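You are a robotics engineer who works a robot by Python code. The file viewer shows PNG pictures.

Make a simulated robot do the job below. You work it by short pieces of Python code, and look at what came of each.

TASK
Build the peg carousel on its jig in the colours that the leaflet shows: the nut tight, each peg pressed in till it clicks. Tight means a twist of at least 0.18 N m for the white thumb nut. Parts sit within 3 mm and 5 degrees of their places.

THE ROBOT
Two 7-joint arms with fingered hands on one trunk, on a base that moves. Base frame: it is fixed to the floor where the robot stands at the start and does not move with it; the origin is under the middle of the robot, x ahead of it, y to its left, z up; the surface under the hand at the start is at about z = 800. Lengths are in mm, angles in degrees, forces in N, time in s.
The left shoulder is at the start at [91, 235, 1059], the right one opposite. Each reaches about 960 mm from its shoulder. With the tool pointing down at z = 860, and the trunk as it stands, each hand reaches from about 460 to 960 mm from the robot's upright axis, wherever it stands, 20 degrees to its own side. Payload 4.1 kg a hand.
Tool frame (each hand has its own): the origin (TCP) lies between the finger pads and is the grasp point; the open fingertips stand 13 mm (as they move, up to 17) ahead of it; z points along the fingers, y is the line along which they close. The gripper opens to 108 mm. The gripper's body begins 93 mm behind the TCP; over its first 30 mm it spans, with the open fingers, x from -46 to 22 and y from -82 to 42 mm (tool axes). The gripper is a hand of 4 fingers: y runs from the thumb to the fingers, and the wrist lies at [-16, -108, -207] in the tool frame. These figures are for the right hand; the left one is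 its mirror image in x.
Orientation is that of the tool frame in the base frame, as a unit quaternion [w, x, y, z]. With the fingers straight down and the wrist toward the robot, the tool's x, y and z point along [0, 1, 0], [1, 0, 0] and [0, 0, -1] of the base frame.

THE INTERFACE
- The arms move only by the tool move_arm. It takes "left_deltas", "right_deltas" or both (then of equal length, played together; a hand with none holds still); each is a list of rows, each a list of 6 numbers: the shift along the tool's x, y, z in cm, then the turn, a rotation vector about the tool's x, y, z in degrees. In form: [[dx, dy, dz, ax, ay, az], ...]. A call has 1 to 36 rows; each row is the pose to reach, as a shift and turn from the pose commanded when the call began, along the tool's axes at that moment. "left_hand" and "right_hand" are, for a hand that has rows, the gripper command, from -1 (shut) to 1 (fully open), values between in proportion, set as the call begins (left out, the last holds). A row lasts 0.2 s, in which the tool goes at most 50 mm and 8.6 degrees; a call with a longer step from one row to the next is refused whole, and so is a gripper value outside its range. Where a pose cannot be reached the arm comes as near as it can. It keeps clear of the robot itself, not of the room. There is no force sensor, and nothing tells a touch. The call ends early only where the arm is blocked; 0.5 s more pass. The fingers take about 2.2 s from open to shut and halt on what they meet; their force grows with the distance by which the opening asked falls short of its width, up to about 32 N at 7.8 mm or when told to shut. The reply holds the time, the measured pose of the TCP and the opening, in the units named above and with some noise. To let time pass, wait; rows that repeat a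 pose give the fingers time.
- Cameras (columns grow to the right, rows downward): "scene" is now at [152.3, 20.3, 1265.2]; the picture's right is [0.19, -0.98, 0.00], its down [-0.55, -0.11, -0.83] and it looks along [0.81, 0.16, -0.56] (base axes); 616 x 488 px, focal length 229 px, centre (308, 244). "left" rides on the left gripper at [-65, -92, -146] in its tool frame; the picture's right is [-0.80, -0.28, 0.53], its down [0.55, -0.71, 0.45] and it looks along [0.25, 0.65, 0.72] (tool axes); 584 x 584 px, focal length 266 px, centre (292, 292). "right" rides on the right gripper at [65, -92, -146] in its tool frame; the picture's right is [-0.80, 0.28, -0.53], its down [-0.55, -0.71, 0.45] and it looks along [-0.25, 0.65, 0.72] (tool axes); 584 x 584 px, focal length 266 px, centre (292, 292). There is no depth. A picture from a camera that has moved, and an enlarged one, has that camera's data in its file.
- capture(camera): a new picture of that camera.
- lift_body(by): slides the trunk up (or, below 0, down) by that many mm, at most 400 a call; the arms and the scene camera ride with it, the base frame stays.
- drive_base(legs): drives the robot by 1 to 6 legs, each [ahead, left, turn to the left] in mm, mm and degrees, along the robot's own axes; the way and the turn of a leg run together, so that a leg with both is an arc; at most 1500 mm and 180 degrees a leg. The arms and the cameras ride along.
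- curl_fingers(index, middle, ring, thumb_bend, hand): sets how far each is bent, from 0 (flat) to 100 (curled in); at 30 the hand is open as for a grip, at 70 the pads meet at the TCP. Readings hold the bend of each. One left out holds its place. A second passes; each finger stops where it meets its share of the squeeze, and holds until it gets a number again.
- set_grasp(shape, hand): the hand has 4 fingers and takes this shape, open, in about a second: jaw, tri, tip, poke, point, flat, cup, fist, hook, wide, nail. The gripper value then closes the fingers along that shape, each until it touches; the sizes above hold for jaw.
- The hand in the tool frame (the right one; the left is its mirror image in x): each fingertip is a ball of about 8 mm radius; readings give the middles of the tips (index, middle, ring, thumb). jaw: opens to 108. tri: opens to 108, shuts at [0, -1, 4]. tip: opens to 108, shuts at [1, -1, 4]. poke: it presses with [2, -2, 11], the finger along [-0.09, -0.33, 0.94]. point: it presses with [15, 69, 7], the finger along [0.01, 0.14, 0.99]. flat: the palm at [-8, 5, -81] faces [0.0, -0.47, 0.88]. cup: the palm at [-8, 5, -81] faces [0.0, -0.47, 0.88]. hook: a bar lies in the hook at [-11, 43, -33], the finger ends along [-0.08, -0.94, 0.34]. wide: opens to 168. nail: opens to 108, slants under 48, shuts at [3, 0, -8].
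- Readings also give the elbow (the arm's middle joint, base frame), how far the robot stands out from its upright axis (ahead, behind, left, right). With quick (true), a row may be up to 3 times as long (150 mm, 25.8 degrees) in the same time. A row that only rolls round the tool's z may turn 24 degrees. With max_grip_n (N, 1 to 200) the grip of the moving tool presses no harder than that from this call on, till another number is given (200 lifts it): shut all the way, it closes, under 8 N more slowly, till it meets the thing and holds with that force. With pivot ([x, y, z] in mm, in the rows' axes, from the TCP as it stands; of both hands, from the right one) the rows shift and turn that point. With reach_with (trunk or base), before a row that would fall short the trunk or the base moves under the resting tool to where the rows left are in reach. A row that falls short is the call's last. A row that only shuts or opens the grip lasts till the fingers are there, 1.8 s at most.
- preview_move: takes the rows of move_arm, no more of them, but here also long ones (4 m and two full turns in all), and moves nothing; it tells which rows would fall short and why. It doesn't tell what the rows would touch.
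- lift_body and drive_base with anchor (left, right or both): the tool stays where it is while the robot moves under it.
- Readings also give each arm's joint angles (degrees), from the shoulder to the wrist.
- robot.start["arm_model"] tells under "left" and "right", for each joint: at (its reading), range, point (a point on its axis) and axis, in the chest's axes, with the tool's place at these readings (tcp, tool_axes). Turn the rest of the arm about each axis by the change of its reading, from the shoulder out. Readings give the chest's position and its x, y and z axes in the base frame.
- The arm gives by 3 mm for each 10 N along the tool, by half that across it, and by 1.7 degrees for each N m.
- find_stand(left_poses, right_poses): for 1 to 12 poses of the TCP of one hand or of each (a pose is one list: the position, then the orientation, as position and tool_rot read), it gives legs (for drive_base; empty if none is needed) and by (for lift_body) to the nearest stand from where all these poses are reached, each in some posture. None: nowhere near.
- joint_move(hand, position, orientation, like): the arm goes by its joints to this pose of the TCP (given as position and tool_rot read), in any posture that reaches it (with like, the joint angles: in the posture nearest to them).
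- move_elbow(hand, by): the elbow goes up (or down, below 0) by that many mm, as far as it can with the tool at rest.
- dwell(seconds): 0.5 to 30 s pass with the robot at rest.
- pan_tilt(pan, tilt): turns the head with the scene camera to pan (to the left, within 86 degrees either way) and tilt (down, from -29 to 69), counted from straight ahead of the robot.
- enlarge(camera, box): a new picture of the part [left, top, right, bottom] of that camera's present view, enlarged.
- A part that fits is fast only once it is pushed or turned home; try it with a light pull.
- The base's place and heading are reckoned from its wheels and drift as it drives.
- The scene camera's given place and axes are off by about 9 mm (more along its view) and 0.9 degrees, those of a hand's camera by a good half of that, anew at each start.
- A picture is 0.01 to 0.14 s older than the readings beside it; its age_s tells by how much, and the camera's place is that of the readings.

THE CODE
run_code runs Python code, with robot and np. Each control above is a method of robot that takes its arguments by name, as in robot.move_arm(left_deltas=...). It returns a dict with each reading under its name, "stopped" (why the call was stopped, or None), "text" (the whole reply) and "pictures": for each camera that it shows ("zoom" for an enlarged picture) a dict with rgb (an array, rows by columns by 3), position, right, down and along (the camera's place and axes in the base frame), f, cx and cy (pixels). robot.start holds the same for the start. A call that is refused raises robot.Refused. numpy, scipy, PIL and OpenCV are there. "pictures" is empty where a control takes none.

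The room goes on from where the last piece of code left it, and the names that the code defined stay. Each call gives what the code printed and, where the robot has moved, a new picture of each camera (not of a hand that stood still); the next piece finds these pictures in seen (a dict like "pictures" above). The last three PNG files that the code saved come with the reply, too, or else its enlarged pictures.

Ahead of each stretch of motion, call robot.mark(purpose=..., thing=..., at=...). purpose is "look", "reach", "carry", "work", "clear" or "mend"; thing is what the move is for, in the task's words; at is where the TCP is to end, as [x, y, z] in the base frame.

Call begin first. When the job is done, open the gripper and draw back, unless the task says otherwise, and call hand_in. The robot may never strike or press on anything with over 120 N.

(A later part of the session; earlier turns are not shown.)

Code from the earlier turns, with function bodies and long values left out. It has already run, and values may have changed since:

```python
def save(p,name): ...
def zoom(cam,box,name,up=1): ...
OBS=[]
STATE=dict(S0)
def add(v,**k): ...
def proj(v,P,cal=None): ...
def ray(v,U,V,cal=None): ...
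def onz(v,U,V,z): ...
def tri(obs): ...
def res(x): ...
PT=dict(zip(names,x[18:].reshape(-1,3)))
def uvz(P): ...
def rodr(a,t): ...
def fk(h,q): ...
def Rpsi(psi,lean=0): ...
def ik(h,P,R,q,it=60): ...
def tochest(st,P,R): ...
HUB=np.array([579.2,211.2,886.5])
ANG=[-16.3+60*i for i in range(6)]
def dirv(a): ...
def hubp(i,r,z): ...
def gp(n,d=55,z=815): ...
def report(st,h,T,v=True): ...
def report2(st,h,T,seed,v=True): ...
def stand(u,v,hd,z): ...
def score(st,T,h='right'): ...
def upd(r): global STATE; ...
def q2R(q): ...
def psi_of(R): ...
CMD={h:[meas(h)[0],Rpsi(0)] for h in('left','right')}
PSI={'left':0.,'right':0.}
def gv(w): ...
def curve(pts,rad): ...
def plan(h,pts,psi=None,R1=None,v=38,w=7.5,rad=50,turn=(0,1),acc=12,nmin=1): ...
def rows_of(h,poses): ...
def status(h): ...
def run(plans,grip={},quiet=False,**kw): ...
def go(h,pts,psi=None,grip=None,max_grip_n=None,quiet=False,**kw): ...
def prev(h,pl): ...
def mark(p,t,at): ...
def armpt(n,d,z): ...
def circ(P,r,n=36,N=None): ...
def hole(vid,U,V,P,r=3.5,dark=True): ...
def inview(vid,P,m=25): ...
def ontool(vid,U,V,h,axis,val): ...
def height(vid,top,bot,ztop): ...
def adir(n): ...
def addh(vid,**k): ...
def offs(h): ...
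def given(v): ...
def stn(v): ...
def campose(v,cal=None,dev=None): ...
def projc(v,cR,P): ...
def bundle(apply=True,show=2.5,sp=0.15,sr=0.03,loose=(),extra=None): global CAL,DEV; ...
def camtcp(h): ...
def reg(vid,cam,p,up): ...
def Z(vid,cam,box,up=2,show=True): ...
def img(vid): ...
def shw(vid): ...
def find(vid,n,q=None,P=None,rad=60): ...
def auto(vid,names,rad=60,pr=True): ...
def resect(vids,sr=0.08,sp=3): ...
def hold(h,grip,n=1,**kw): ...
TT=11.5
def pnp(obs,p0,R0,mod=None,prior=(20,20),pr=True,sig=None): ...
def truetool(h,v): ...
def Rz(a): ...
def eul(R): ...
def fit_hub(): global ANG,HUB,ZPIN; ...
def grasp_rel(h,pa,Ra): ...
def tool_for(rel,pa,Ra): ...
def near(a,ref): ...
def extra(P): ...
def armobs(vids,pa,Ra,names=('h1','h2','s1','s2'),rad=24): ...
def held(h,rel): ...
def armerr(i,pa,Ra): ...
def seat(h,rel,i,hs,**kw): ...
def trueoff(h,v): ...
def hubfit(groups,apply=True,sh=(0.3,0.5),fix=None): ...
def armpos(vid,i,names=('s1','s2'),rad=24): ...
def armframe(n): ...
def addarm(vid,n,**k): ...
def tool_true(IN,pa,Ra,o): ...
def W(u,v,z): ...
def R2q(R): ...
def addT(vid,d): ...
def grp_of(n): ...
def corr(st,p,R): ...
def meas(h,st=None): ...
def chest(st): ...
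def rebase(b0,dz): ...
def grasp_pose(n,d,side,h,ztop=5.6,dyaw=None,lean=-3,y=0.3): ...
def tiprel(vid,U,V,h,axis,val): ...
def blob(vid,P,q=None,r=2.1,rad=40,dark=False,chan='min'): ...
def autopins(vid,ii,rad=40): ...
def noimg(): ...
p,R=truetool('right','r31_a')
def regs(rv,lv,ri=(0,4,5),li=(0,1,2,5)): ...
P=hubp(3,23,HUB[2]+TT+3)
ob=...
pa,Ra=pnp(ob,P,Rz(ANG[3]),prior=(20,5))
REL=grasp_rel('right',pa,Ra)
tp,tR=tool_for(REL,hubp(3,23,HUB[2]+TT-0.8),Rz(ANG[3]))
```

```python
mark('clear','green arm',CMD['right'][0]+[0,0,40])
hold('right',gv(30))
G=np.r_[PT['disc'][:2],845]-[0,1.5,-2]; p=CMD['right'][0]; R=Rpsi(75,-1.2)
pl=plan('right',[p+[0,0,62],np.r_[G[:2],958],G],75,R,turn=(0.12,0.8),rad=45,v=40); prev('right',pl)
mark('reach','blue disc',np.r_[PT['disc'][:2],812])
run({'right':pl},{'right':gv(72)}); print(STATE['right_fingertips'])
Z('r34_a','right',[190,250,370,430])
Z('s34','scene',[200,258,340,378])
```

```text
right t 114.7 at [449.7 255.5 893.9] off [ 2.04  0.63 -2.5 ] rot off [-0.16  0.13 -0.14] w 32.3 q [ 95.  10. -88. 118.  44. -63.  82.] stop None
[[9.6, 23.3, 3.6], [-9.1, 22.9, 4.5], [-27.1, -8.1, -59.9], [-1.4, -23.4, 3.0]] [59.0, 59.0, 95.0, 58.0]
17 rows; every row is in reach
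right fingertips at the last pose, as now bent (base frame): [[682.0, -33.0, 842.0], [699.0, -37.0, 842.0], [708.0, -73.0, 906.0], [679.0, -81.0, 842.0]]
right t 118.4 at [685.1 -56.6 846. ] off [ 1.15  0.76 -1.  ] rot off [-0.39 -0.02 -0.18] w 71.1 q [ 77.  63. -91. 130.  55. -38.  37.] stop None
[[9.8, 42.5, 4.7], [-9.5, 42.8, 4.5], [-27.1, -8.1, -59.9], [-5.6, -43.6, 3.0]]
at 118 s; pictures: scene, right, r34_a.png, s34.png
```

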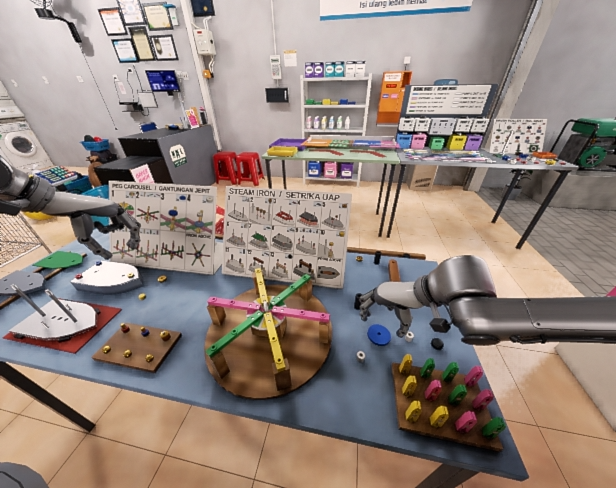

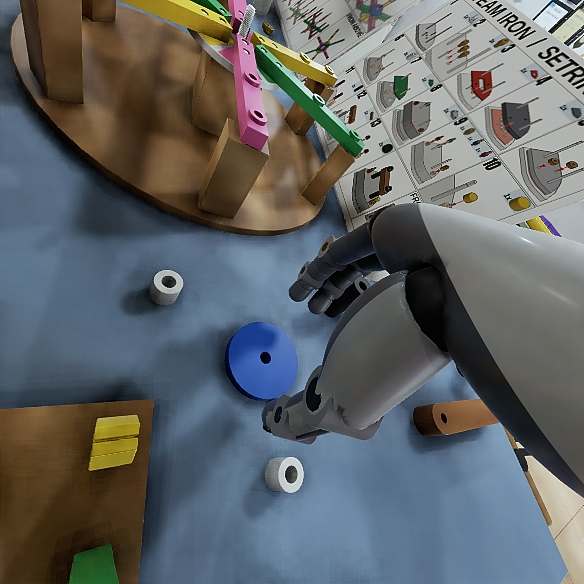

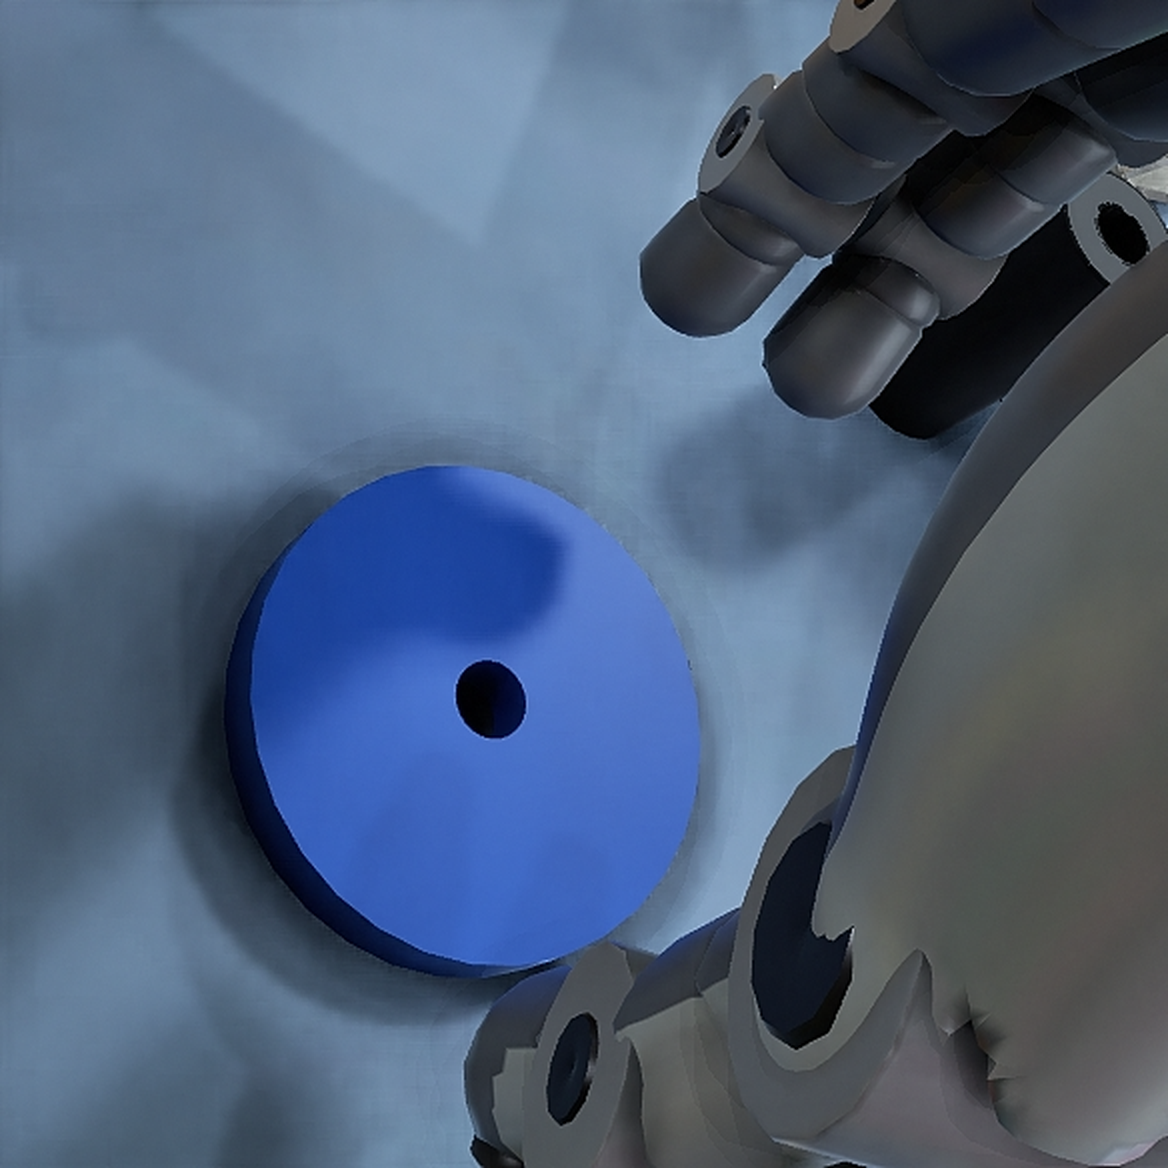

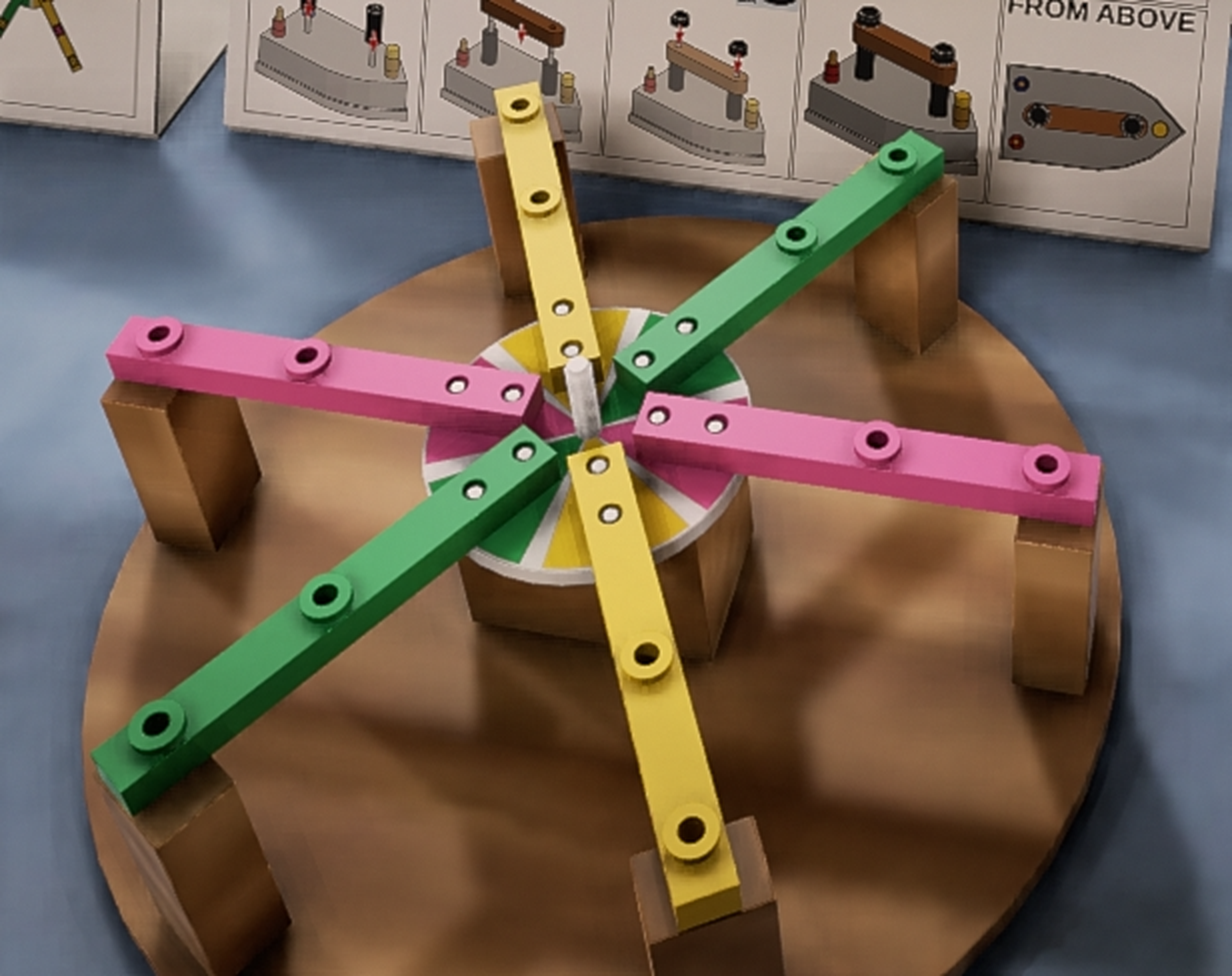

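```python
Z('s34h','scene',[228,280,328,360],show=False); Z('l34','left',[474,100,584,210],show=False); Z('l34b','left',[370,90,560,280],show=False)
regs('s34h','l34',range(6),range(6)) if False else None
def hubpts(v,ii=range(6),ks='io',stud=True,rad=30):
    for i in ii:
        for k in ks:
            n='p%d%s'%(i,k)
            if inview(v,PT[n]):
                c,r,e=blob(v,PT[n],rad=rad)
                if e<0.05 and 1.8<r<2.35: add(v,**{n:c})
    if stud and inview(v,PT['stud']):
        c,r_,e=blob(v,PT['stud'],r=3.0,rad=rad)
        if e<0.04 and 2.8<r_<3.2: add(v,stud=c)
    print(v,sum(o[0]==v for o in OBS),'points')
hubpts('s34h',rad=14); hubpts('l34'); hubfit([['s34h'],['l34']])
ZS=HUB[2]+TT+3.05
def sockets(vs):
    for i in range(6):
        row=[]
        for k,r in(('i',90),('o',140)):
            n='S%d%s'%(i,k); P0=hubp(i,r,ZS); P=PT.get(n,P0); ob=[]
            for v in vs:
                if inview(v,P):
                    c,rr,e=find(v,n,P=P,rad=20)
                    if e<0.035 and 3.1<rr<3.7: ob.append((v,*c))
            if ob:
                PT[n]=np.mean([onz(*o,ZS) for o in ob],0); row.append((k,(Rz(-ANG[i])@(PT[n]-P0))[:2].round(1).tolist(),len(ob),round(tri(ob)[2]-ZS,1) if len(ob)>1 else None))
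        print(i,row)
sockets(['s34','l34b']); print(HUB,ANG[0])
v='r34_a'
c,r_,e=hole(v,491,699,PT['disc'],r=4.4); print('hole',c,r_,e); add(v,disc=c,k1=(1122,234))
print('rim',[round(np.linalg.norm(onz(v,*q,PT['disc'][2])-onz(v,*c,PT['disc'][2])),2) for q in [(445,465),(251,690),(500,966),(699,735),(600,520),(335,870)]])
Z('r34_b','right',[60,250,320,510],show=False)
for n in('w1','w2'):
    c,r_,e=blob('r34_b',PT[n],r=4.5,dark=True,chan='max'); print(n,c,r_,e); add('r34_b',**{n:c})
resect(['r34_a','r34_b'],sp=1.5); o=trueoff('right','r34_a'); print(o); noimg()
```

```text
s34h 12 points
l34 13 points
hub shift [-0.05 -0.04  0.22] rms 0.3761074378417256 {('scene', 118.4): array([ 0.84,  0.94, -0.48,  0.  , -0.  , -0.  ]), ('left', 118.4): array([ 0.63,  0.27, -1.32,  0.05,  0.  ,  0.01])}
0 [('i', [0.6, -0.8], 2, np.float64(0.0)), ('o', [0.5, -1.1], 2, np.float64(-0.1))]
1 [('i', [0.1, -1.3], 2, np.float64(-0.2)), ('o', [0.0, -2.0], 2, np.float64(-0.3))]
2 [('i', [-0.0, 0.2], 2, np.float64(-0.1)), ('o', [-0.0, 0.5], 2, np.float64(-0.3))]
3 [('i', [-0.1, -1.1], 1, None), ('o', [-0.1, -1.8], 1, None)]
4 [('i', [0.3, 0.7], 1, None), ('o', [0.3, 1.3], 1, None)]
5 [('i', [0.4, 1.3], 1, None), ('o', [0.5, 1.9], 1, None)]
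[581.83 211.71 887.13] -16.832810992057194
hole [491.19 699.31] 4.56670245799901 0.004354423412702868
rim [np.float64(29.13), np.float64(29.04), np.float64(29.09), np.float64(28.92), np.float64(29.61), np.float64(27.47)]
w1 [1039.5 1008.2] 4.585835526059208 0.006672383894160916
w2 [489.89 142.59] 4.5856708490106906 0.005273419889871067
dev [ 0.41  1.1  -0.15  0.01  0.02 -0.04] rms px 0.7973783956314796 n 4
[ 1.56  1.84 -1.16]
at 118 s; pictures: none.png
```

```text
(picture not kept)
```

```python
R=Rpsi(75,-1.2); G=np.r_[PT['disc'][:2],811.7]-R@[-1,-0.3,0]-o
go('right',[G+[0,0,16],G],75,R1=R,v=12,acc=4,rad=8,grip=gv(67))
hold('right',-1,max_grip_n=12)
Z('r35_a','right',[205,250,385,430])
Z('s35','scene',[345,290,425,355],up=1.4)
```

```text
right t 119.8 at [680.6 -57.5 813.1] off [-0.9  -0.35  0.23] rot off [-0.39 -0.02 -0.18] w 67.4 q [ 73.  61. -92. 128.  48. -37.  39.] stop None
right t 121.5 at [680.5 -57.6 813.2] off [-1.   -0.45  0.33] rot off [-0.39 -0.02 -0.18] w 47.9 q [ 73.  61. -92. 128.  49. -37.  39.] stop None
[[9.0, 28.7, 4.0], [-9.4, 28.3, 4.3], [-27.0, -7.5, -65.3], [-3.1, -35.1, 3.4]] [54.0, 54.0, 98.0, 52.0]
at 121 s; pictures: scene, right, r35_a.png, s35.png
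```

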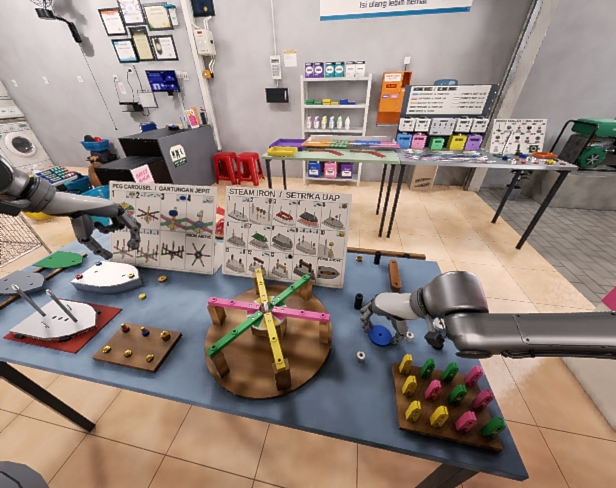

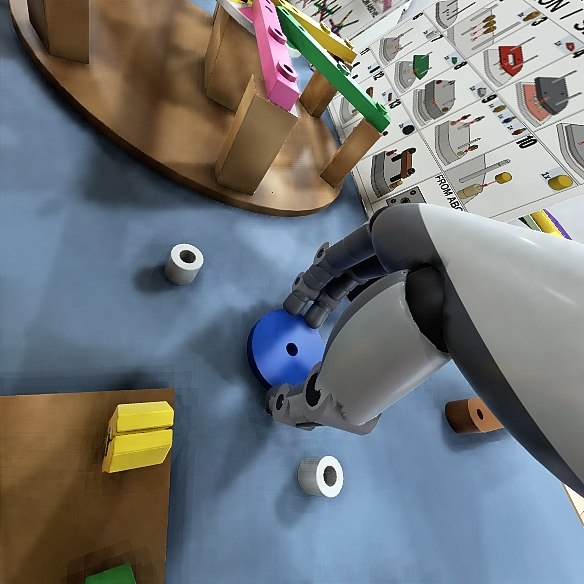

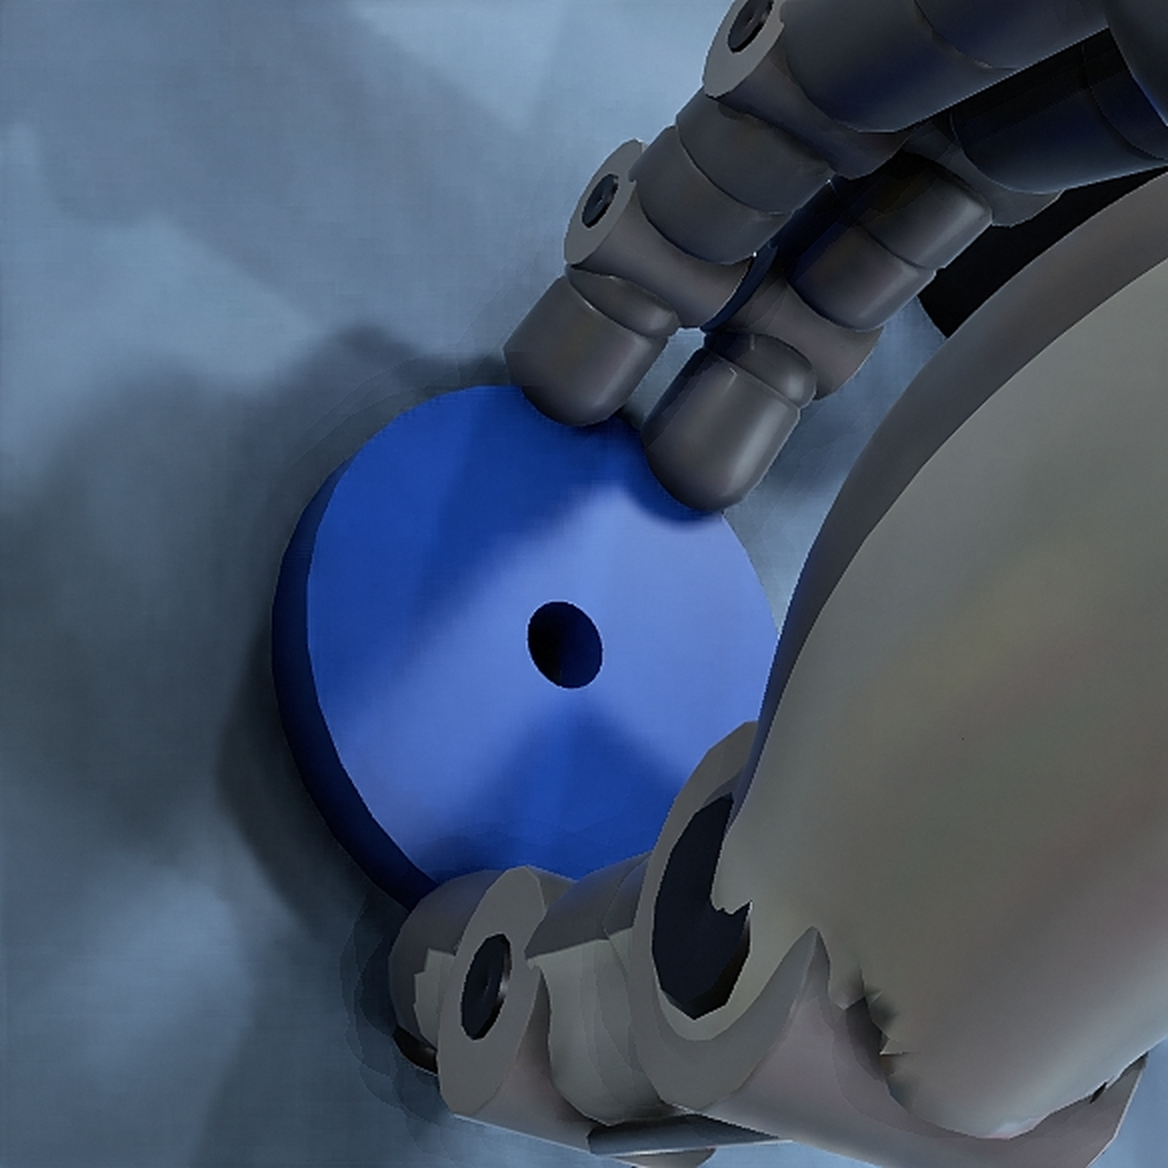

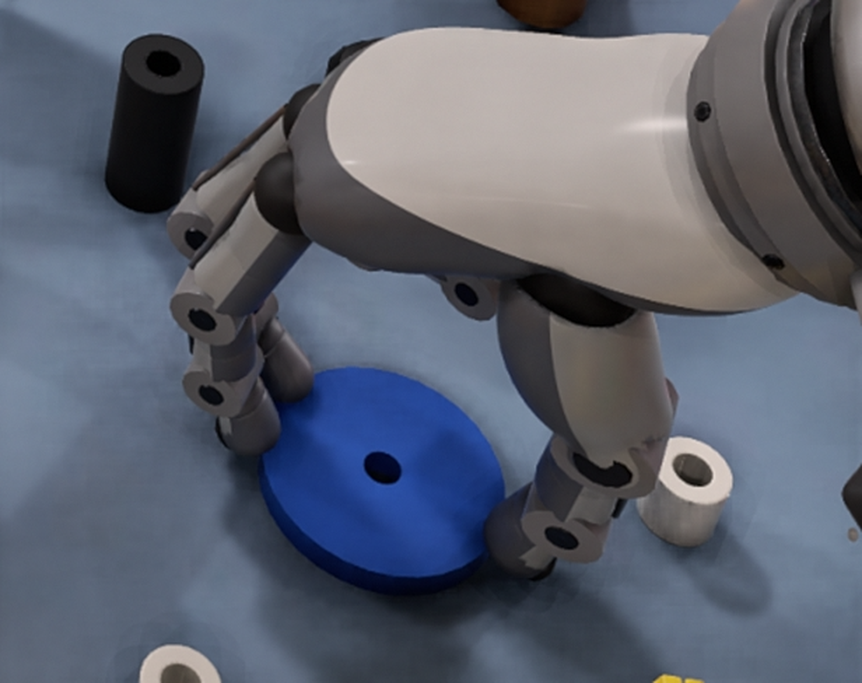

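```python
Z('r35_b','right',[100,230,370,500],show=False)
for n in('w1','w2'):
    c,r_,e=blob('r35_b',PT[n],r=4.5,dark=True,chan='max'); print(n,c,r_,e); add('r35_b',**{n:c})
add('s35',k1=(163,63),w1=(692,469)); resect(['s35'],sr=0.03,sp=1.5)
resect(['r35_b'],sp=1.5); print(trueoff('right','r35_b'),truetool('right','r35_b')[0])
for nm,a,b in [('disc',(565,645),(382,467)),('index',(577,360),(248,421)),('middle',(706,450),(286,372)),('thumb',(465,955),(519,541))]:
    P=tri([('r35_a',*a),('s35',*b)]); print(nm,P,proj('r35_a',P),proj('s35',P))
print('thickness',height('s35',(392,575),(391,596),814.2),height('r35_a',(308,610),(272,628),814.2)); noimg()
```

```text
w1 [ 995.74 1064.02] 4.612506570785836 0.007587208583747951
w2 [379.86 115.56] 4.600171925937016 0.006967015431459944
dev [ 1.03  0.79  0.87  0.   -0.01  0.  ] rms px 0.03716585083217123 n 2
dev [ 1.08  1.7   0.45  0.   -0.02  0.02] rms px 0.07506153412021259 n 2
[0.1  1.29 0.82] [681.59 -55.86 813.68]
disc [683.25 -58.87 814.52] [565.24 644.96] [382.   467.11]
index [681.51 -26.   816.17] [577.44 359.94] [247.98 421.21]
middle [699.03 -31.71 816.87] [706.84 449.95] [285.93 372.38]
thumb [672.34 -91.9  819.58] [468.24 953.72] [519.27 542.36]
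thickness 7.91430093129361 7.259901721996812
at 121 s; pictures: none.png
```

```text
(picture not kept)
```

```python
mark('carry','blue disc',np.r_[HUB[:2],904])
go('right',[CMD['right'][0]+[0,0,18]],R1=CMD['right'][1],v=8,acc=3,max_grip_n=6); print(STATE['right_fingertips'])
Z('r36_a','right',[205,250,385,430])
Z('s36','scene',[345,285,425,350],up=1.4)
```

```text
right t 122.9 at [681.  -56.3 830.7] off [-0.5   0.85 -0.17] rot off [-0.28 -0.03 -0.18] w 39.3 q [ 75.  62. -92. 130.  51. -37.  39.] stop None
[[10.2, 24.3, 5.3], [-8.8, 26.6, 4.1], [-27.3, -5.1, -71.3], [-3.0, -30.9, 2.8]]
at 123 s; pictures: scene, right, r36_a.png, s36.png
```

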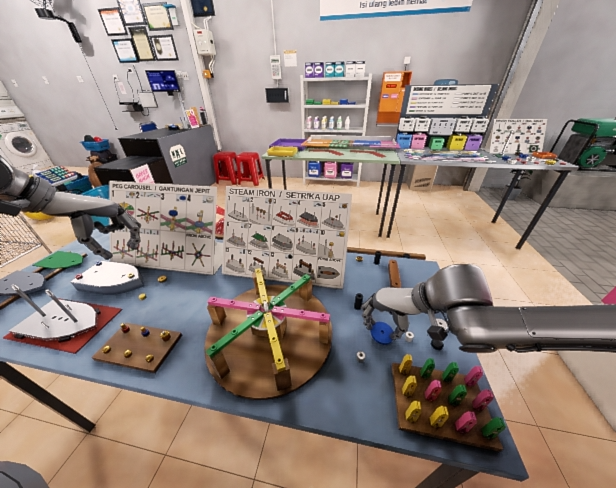

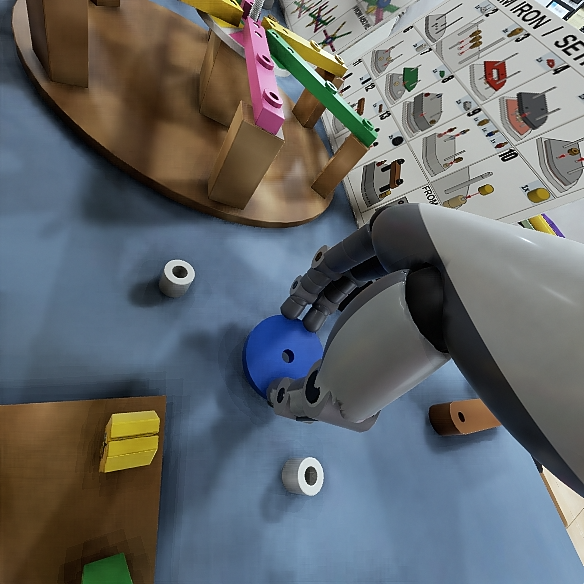

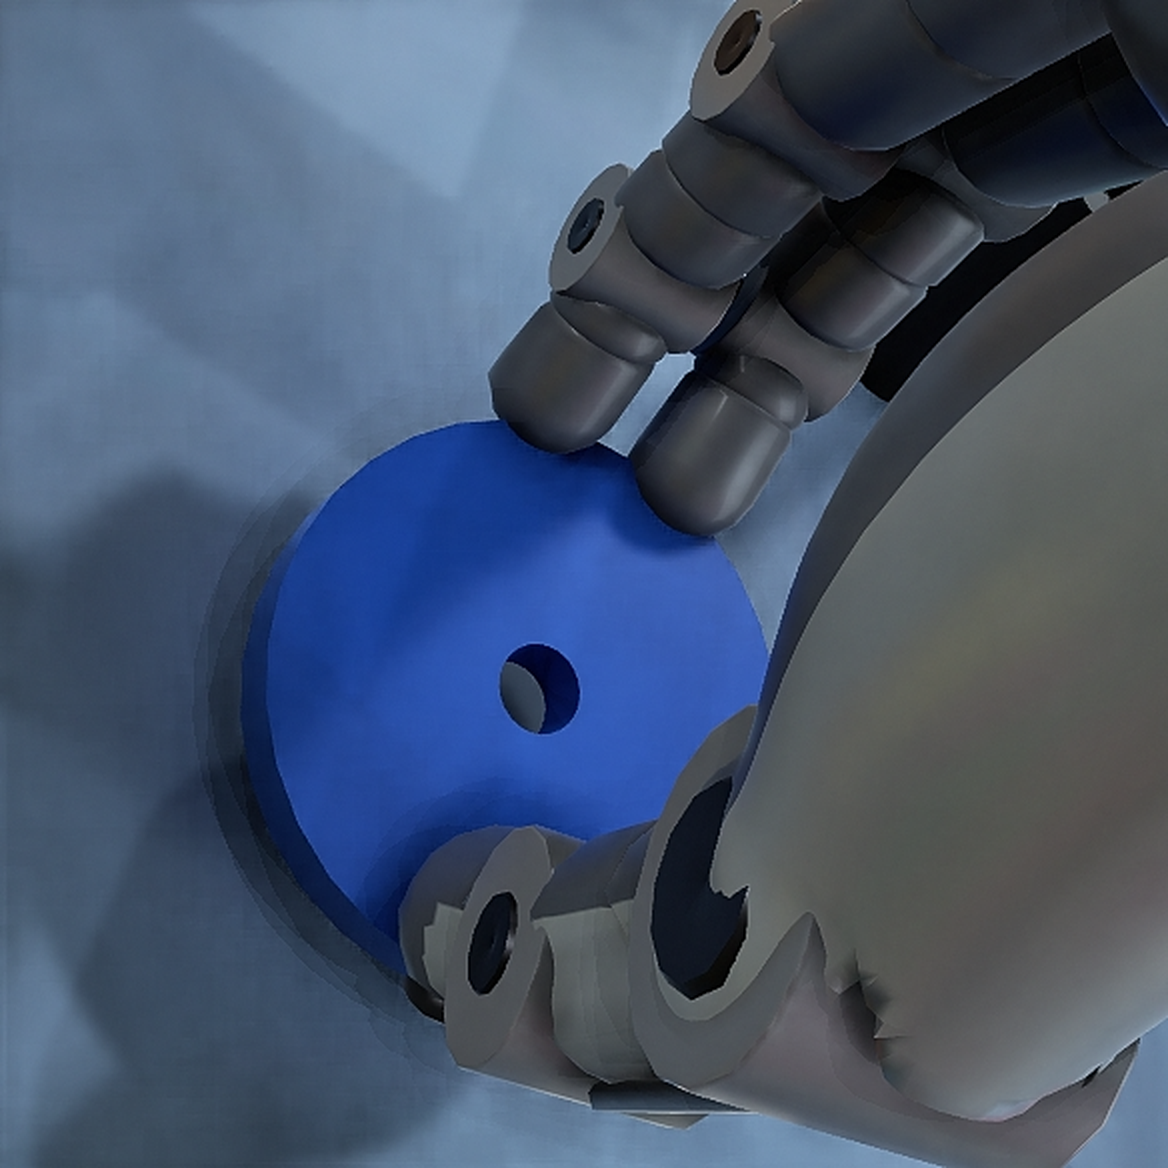

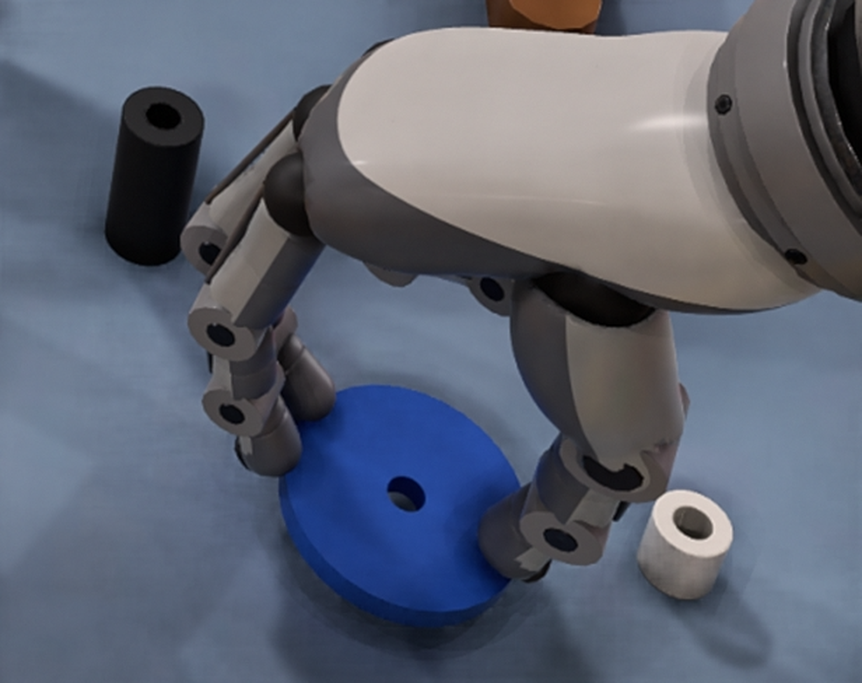

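```python
add('s36',k1=(163,116),w1=(692,522)); resect(['s36'],sr=0.03,sp=1.5)
Z('r36_b','right',[100,230,370,500],show=False)
for n in('w1','w2'):
    c,r_,e=blob('r36_b',PT[n],r=4.5,dark=True,chan='max'); add('r36_b',**{n:c})
resect(['r36_b'],sp=1.5); print(trueoff('right','r36_b'),truetool('right','r36_b')[0])
P=tri([('r36_a',540,689),('s36',406,494)]); print('disc top middle',P)
mark('mend','blue disc',CMD['right'][0]-[0,0,12])
go('right',[CMD['right'][0]+[0,0,-11]],R1=CMD['right'][1],v=6,acc=3)
hold('right',gv(68))
Z('r37_a','right',[205,250,385,430])
Z('s37','scene',[345,285,425,350],up=1.4)
```

```text
dev [ 0.91  0.72  1.06  0.   -0.01  0.  ] rms px 0.05823379925674043 n 2
dev [ 0.94  0.88 -0.16 -0.   -0.02  0.03] rms px 0.10616144046348507 n 2
[ 0.45  1.76 -0.31] [681.94 -55.39 830.56]
disc top middle [682.7  -62.43 828.22]
right t 124.0 at [681.4 -56.1 819.6] off [-0.1   1.05 -0.27] rot off [-0.28 -0.04 -0.06] w 38.7 q [ 74.  61. -92. 129.  49. -37.  39.] stop None
right t 125.7 at [682.1 -58.3 817.7] off [ 0.6  -1.15 -2.17] rot off [-0.39 -0.02 -0.18] w 74.0 q [ 74.  61. -92. 129.  49. -37.  39.] stop None
[[9.3, 41.3, 4.9], [-9.3, 42.4, 4.3], [-27.6, -7.6, -60.0], [-6.4, -49.5, 1.9]] [45.0, 45.0, 95.0, 41.0]
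at 126 s; pictures: scene, right, r37_a.png, s37.png
```

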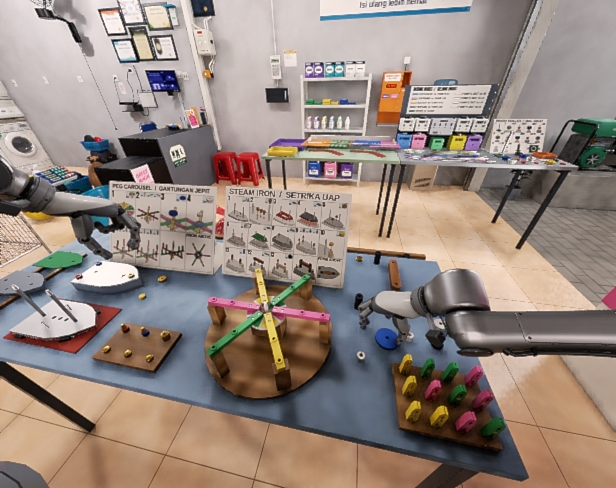

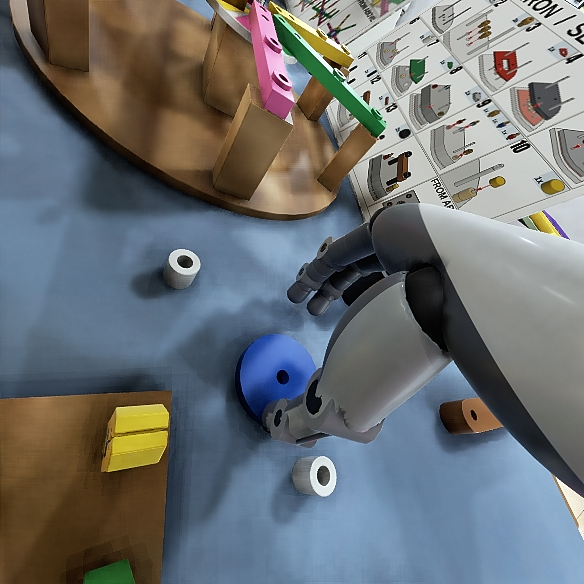

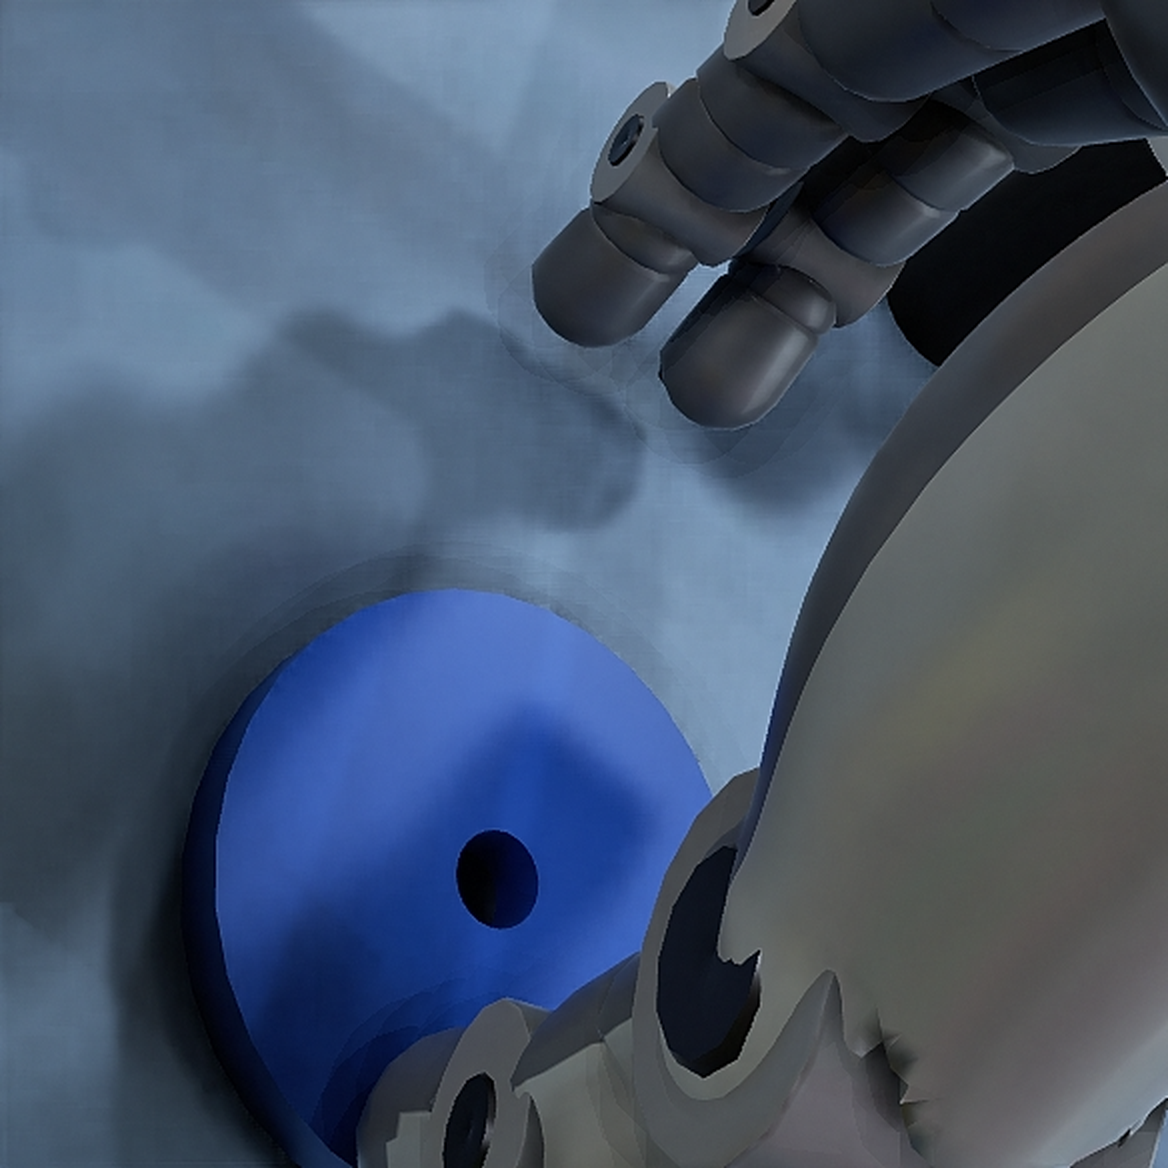

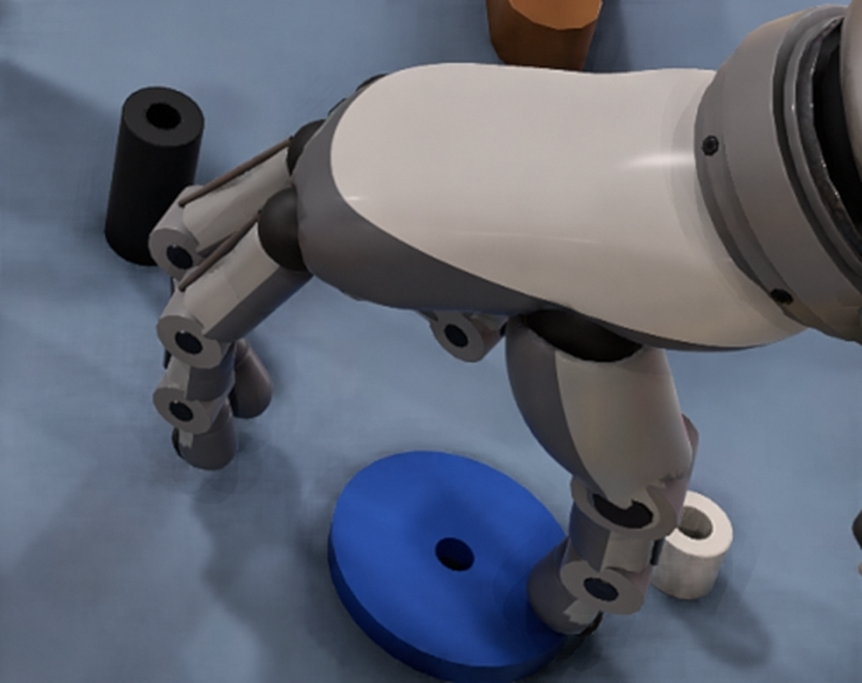

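```python
add('s37',k1=(163,116)); Z('r37_b','right',[100,230,370,500],show=False)
for n in('w1','w2'):
    c,r_,e=blob('r37_b',PT[n],r=4.5,dark=True,chan='max'); add('r37_b',**{n:c})
resect(['r37_b'],sp=1.5); print(trueoff('right','r37_b'))
c,r_,e=hole('r37_a',497,879,PT['disc']-17*dirv(75),r=4.5); D=onz('r37_a',*c,814.3); print(D,r_,e)
o=np.array([0.4,1.6,-0.5]); R=Rpsi(75,-3.8); G=np.r_[D[:2],808.5]-R@[-1,-0.6,0]-o; p=CMD['right'][0]
go('right',[p+[0,0,7],np.r_[G[:2],826]],75,R1=R,v=8,acc=3,rad=4,grip=gv(64),max_grip_n=14,turn=(0.2,1)); print(STATE['right_fingertips'])
go('right',[G],75,R1=R,v=5,acc=2); print(STATE['right_fingertips'])
Z('r38_a','right',[205,250,385,430])
Z('s38','scene',[350,295,430,360],up=1.4)
```

```text
dev [-0.38  2.42  1.42  0.02 -0.    0.02] rms px 0.04673434060140966 n 2
[ 0.21  1.33 -0.72]
[680.86 -81.67 814.3 ] 4.763654221944126 0.013083335873172008
right t 128.0 at [680.8 -82.8 825.2] off [ 1.15 -0.36 -0.8 ] rot off [-0.08  0.17 -0.17] w 62.8 q [ 72.  66. -91. 131.  48. -33.  37.] stop None
[[10.3, 39.2, 4.3], [-9.6, 38.6, 3.7], [-27.3, -7.6, -60.2], [-4.4, -40.7, 3.2]]
right t 129.7 at [680.2 -81.9 815.9] off [0.55 0.54 6.86] rot off [ 0.97 -0.67  0.04] w 64.1 q [ 69.  66. -91. 130.  45. -32.  38.] stop None
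[[9.0, 40.9, 3.1], [-8.7, 38.4, 3.2], [-27.3, -7.6, -60.2], [-4.4, -40.7, 3.2]]
at 130 s; pictures: scene, right, r38_a.png, s38.png
```

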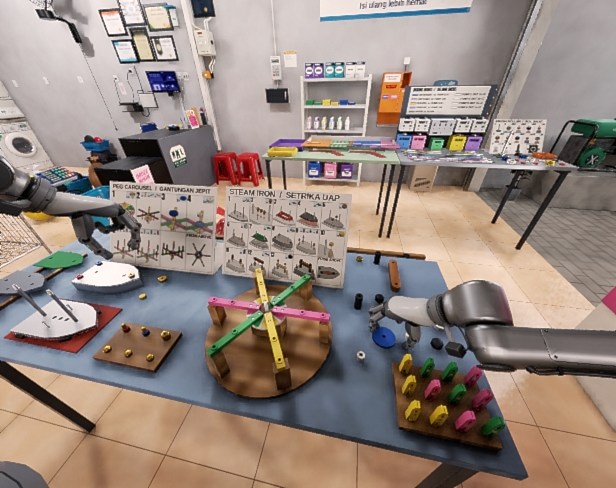

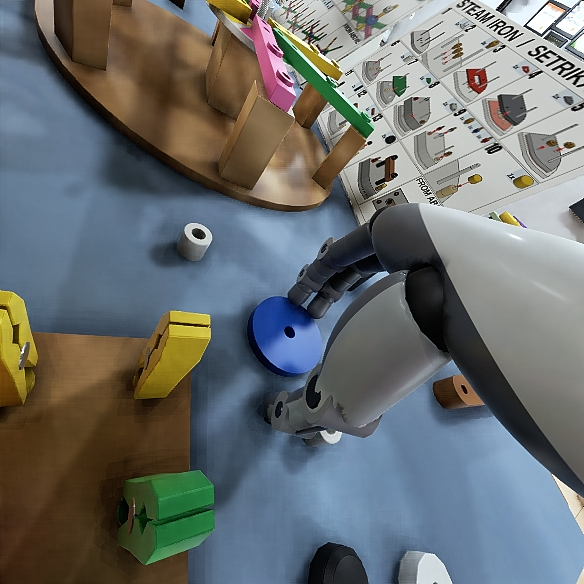

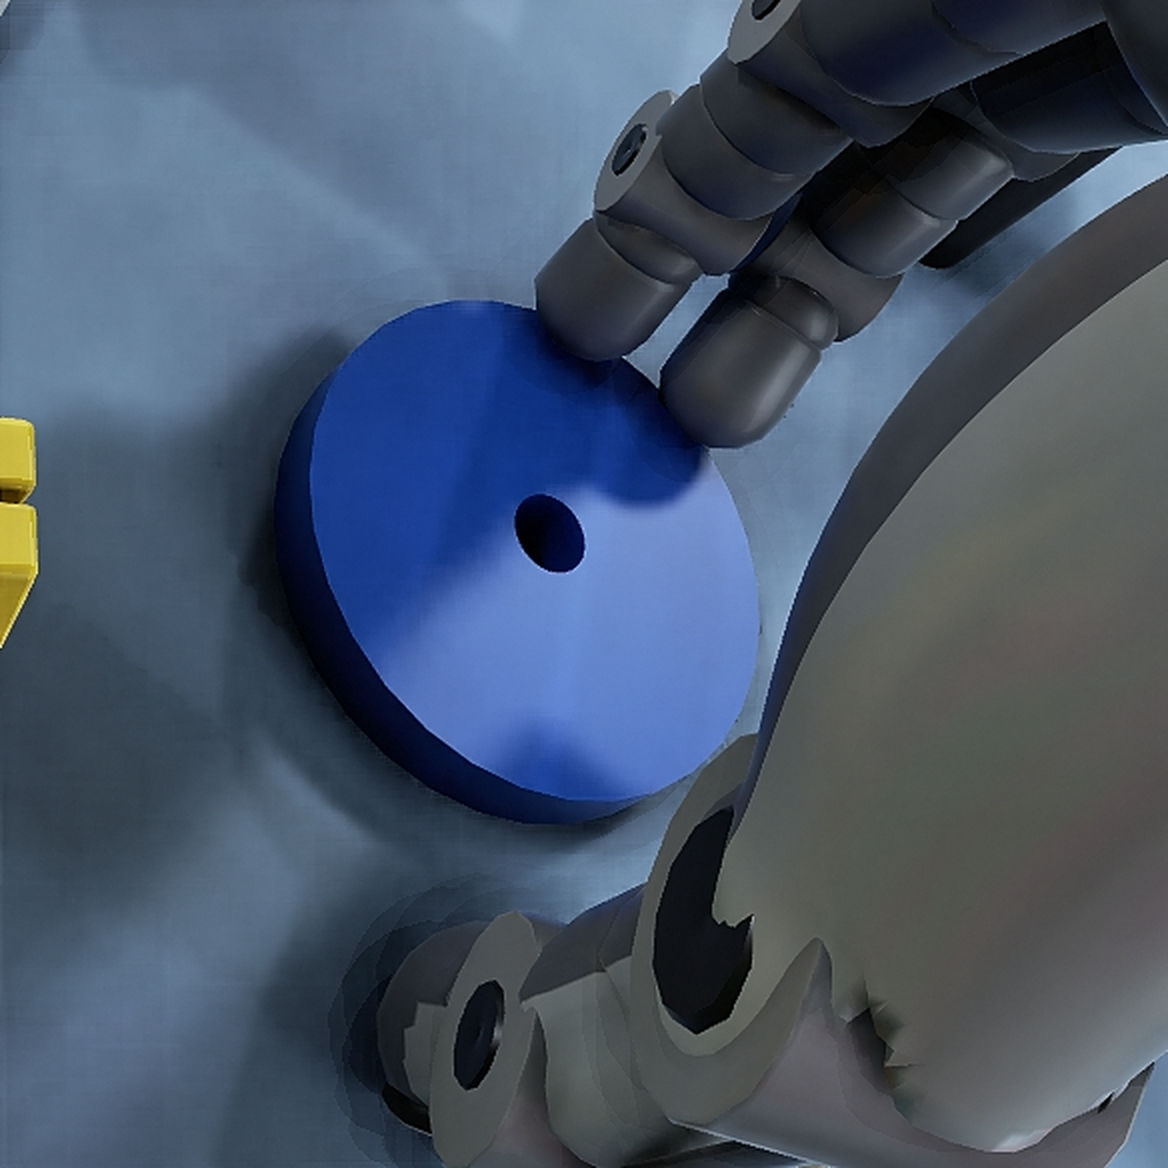

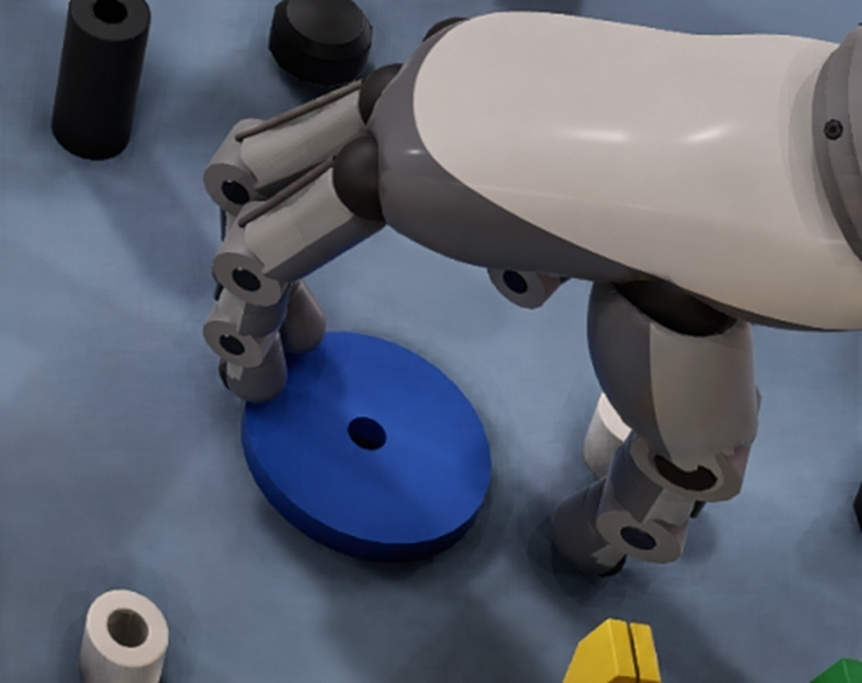

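```python
p=CMD['right'][0]
go('right',[np.r_[p[:2],827]],R1=CMD['right'][1],v=8,acc=3)
Z('r39_a','right',[205,250,385,430],show=False); Z('r39_b','right',[60,150,400,490],show=False)
Z('s39','scene',[345,285,425,350],up=1.4)
c,r_,e=blob('r39_b',PT['w2'],r=4.5,dark=True,chan='max'); add('r39_b',w2=c); print(c,r_,e)
add('r39_b',T00a=proj('r39_b',PT['T00a'])) if False else None
shw('r39_b')
```

```text
right t 131.0 at [680.1 -82.8 825.2] off [ 0.45 -0.36 -1.8 ] rot off [-0.08  0.17 -0.06] w 64.8 q [ 71.  67. -91. 131.  48. -33.  37.] stop None
[465.1  312.62] 4.53964276700687 0.007758665971621559
at 131 s; pictures: scene, right, s39.png, r39_b.png
```

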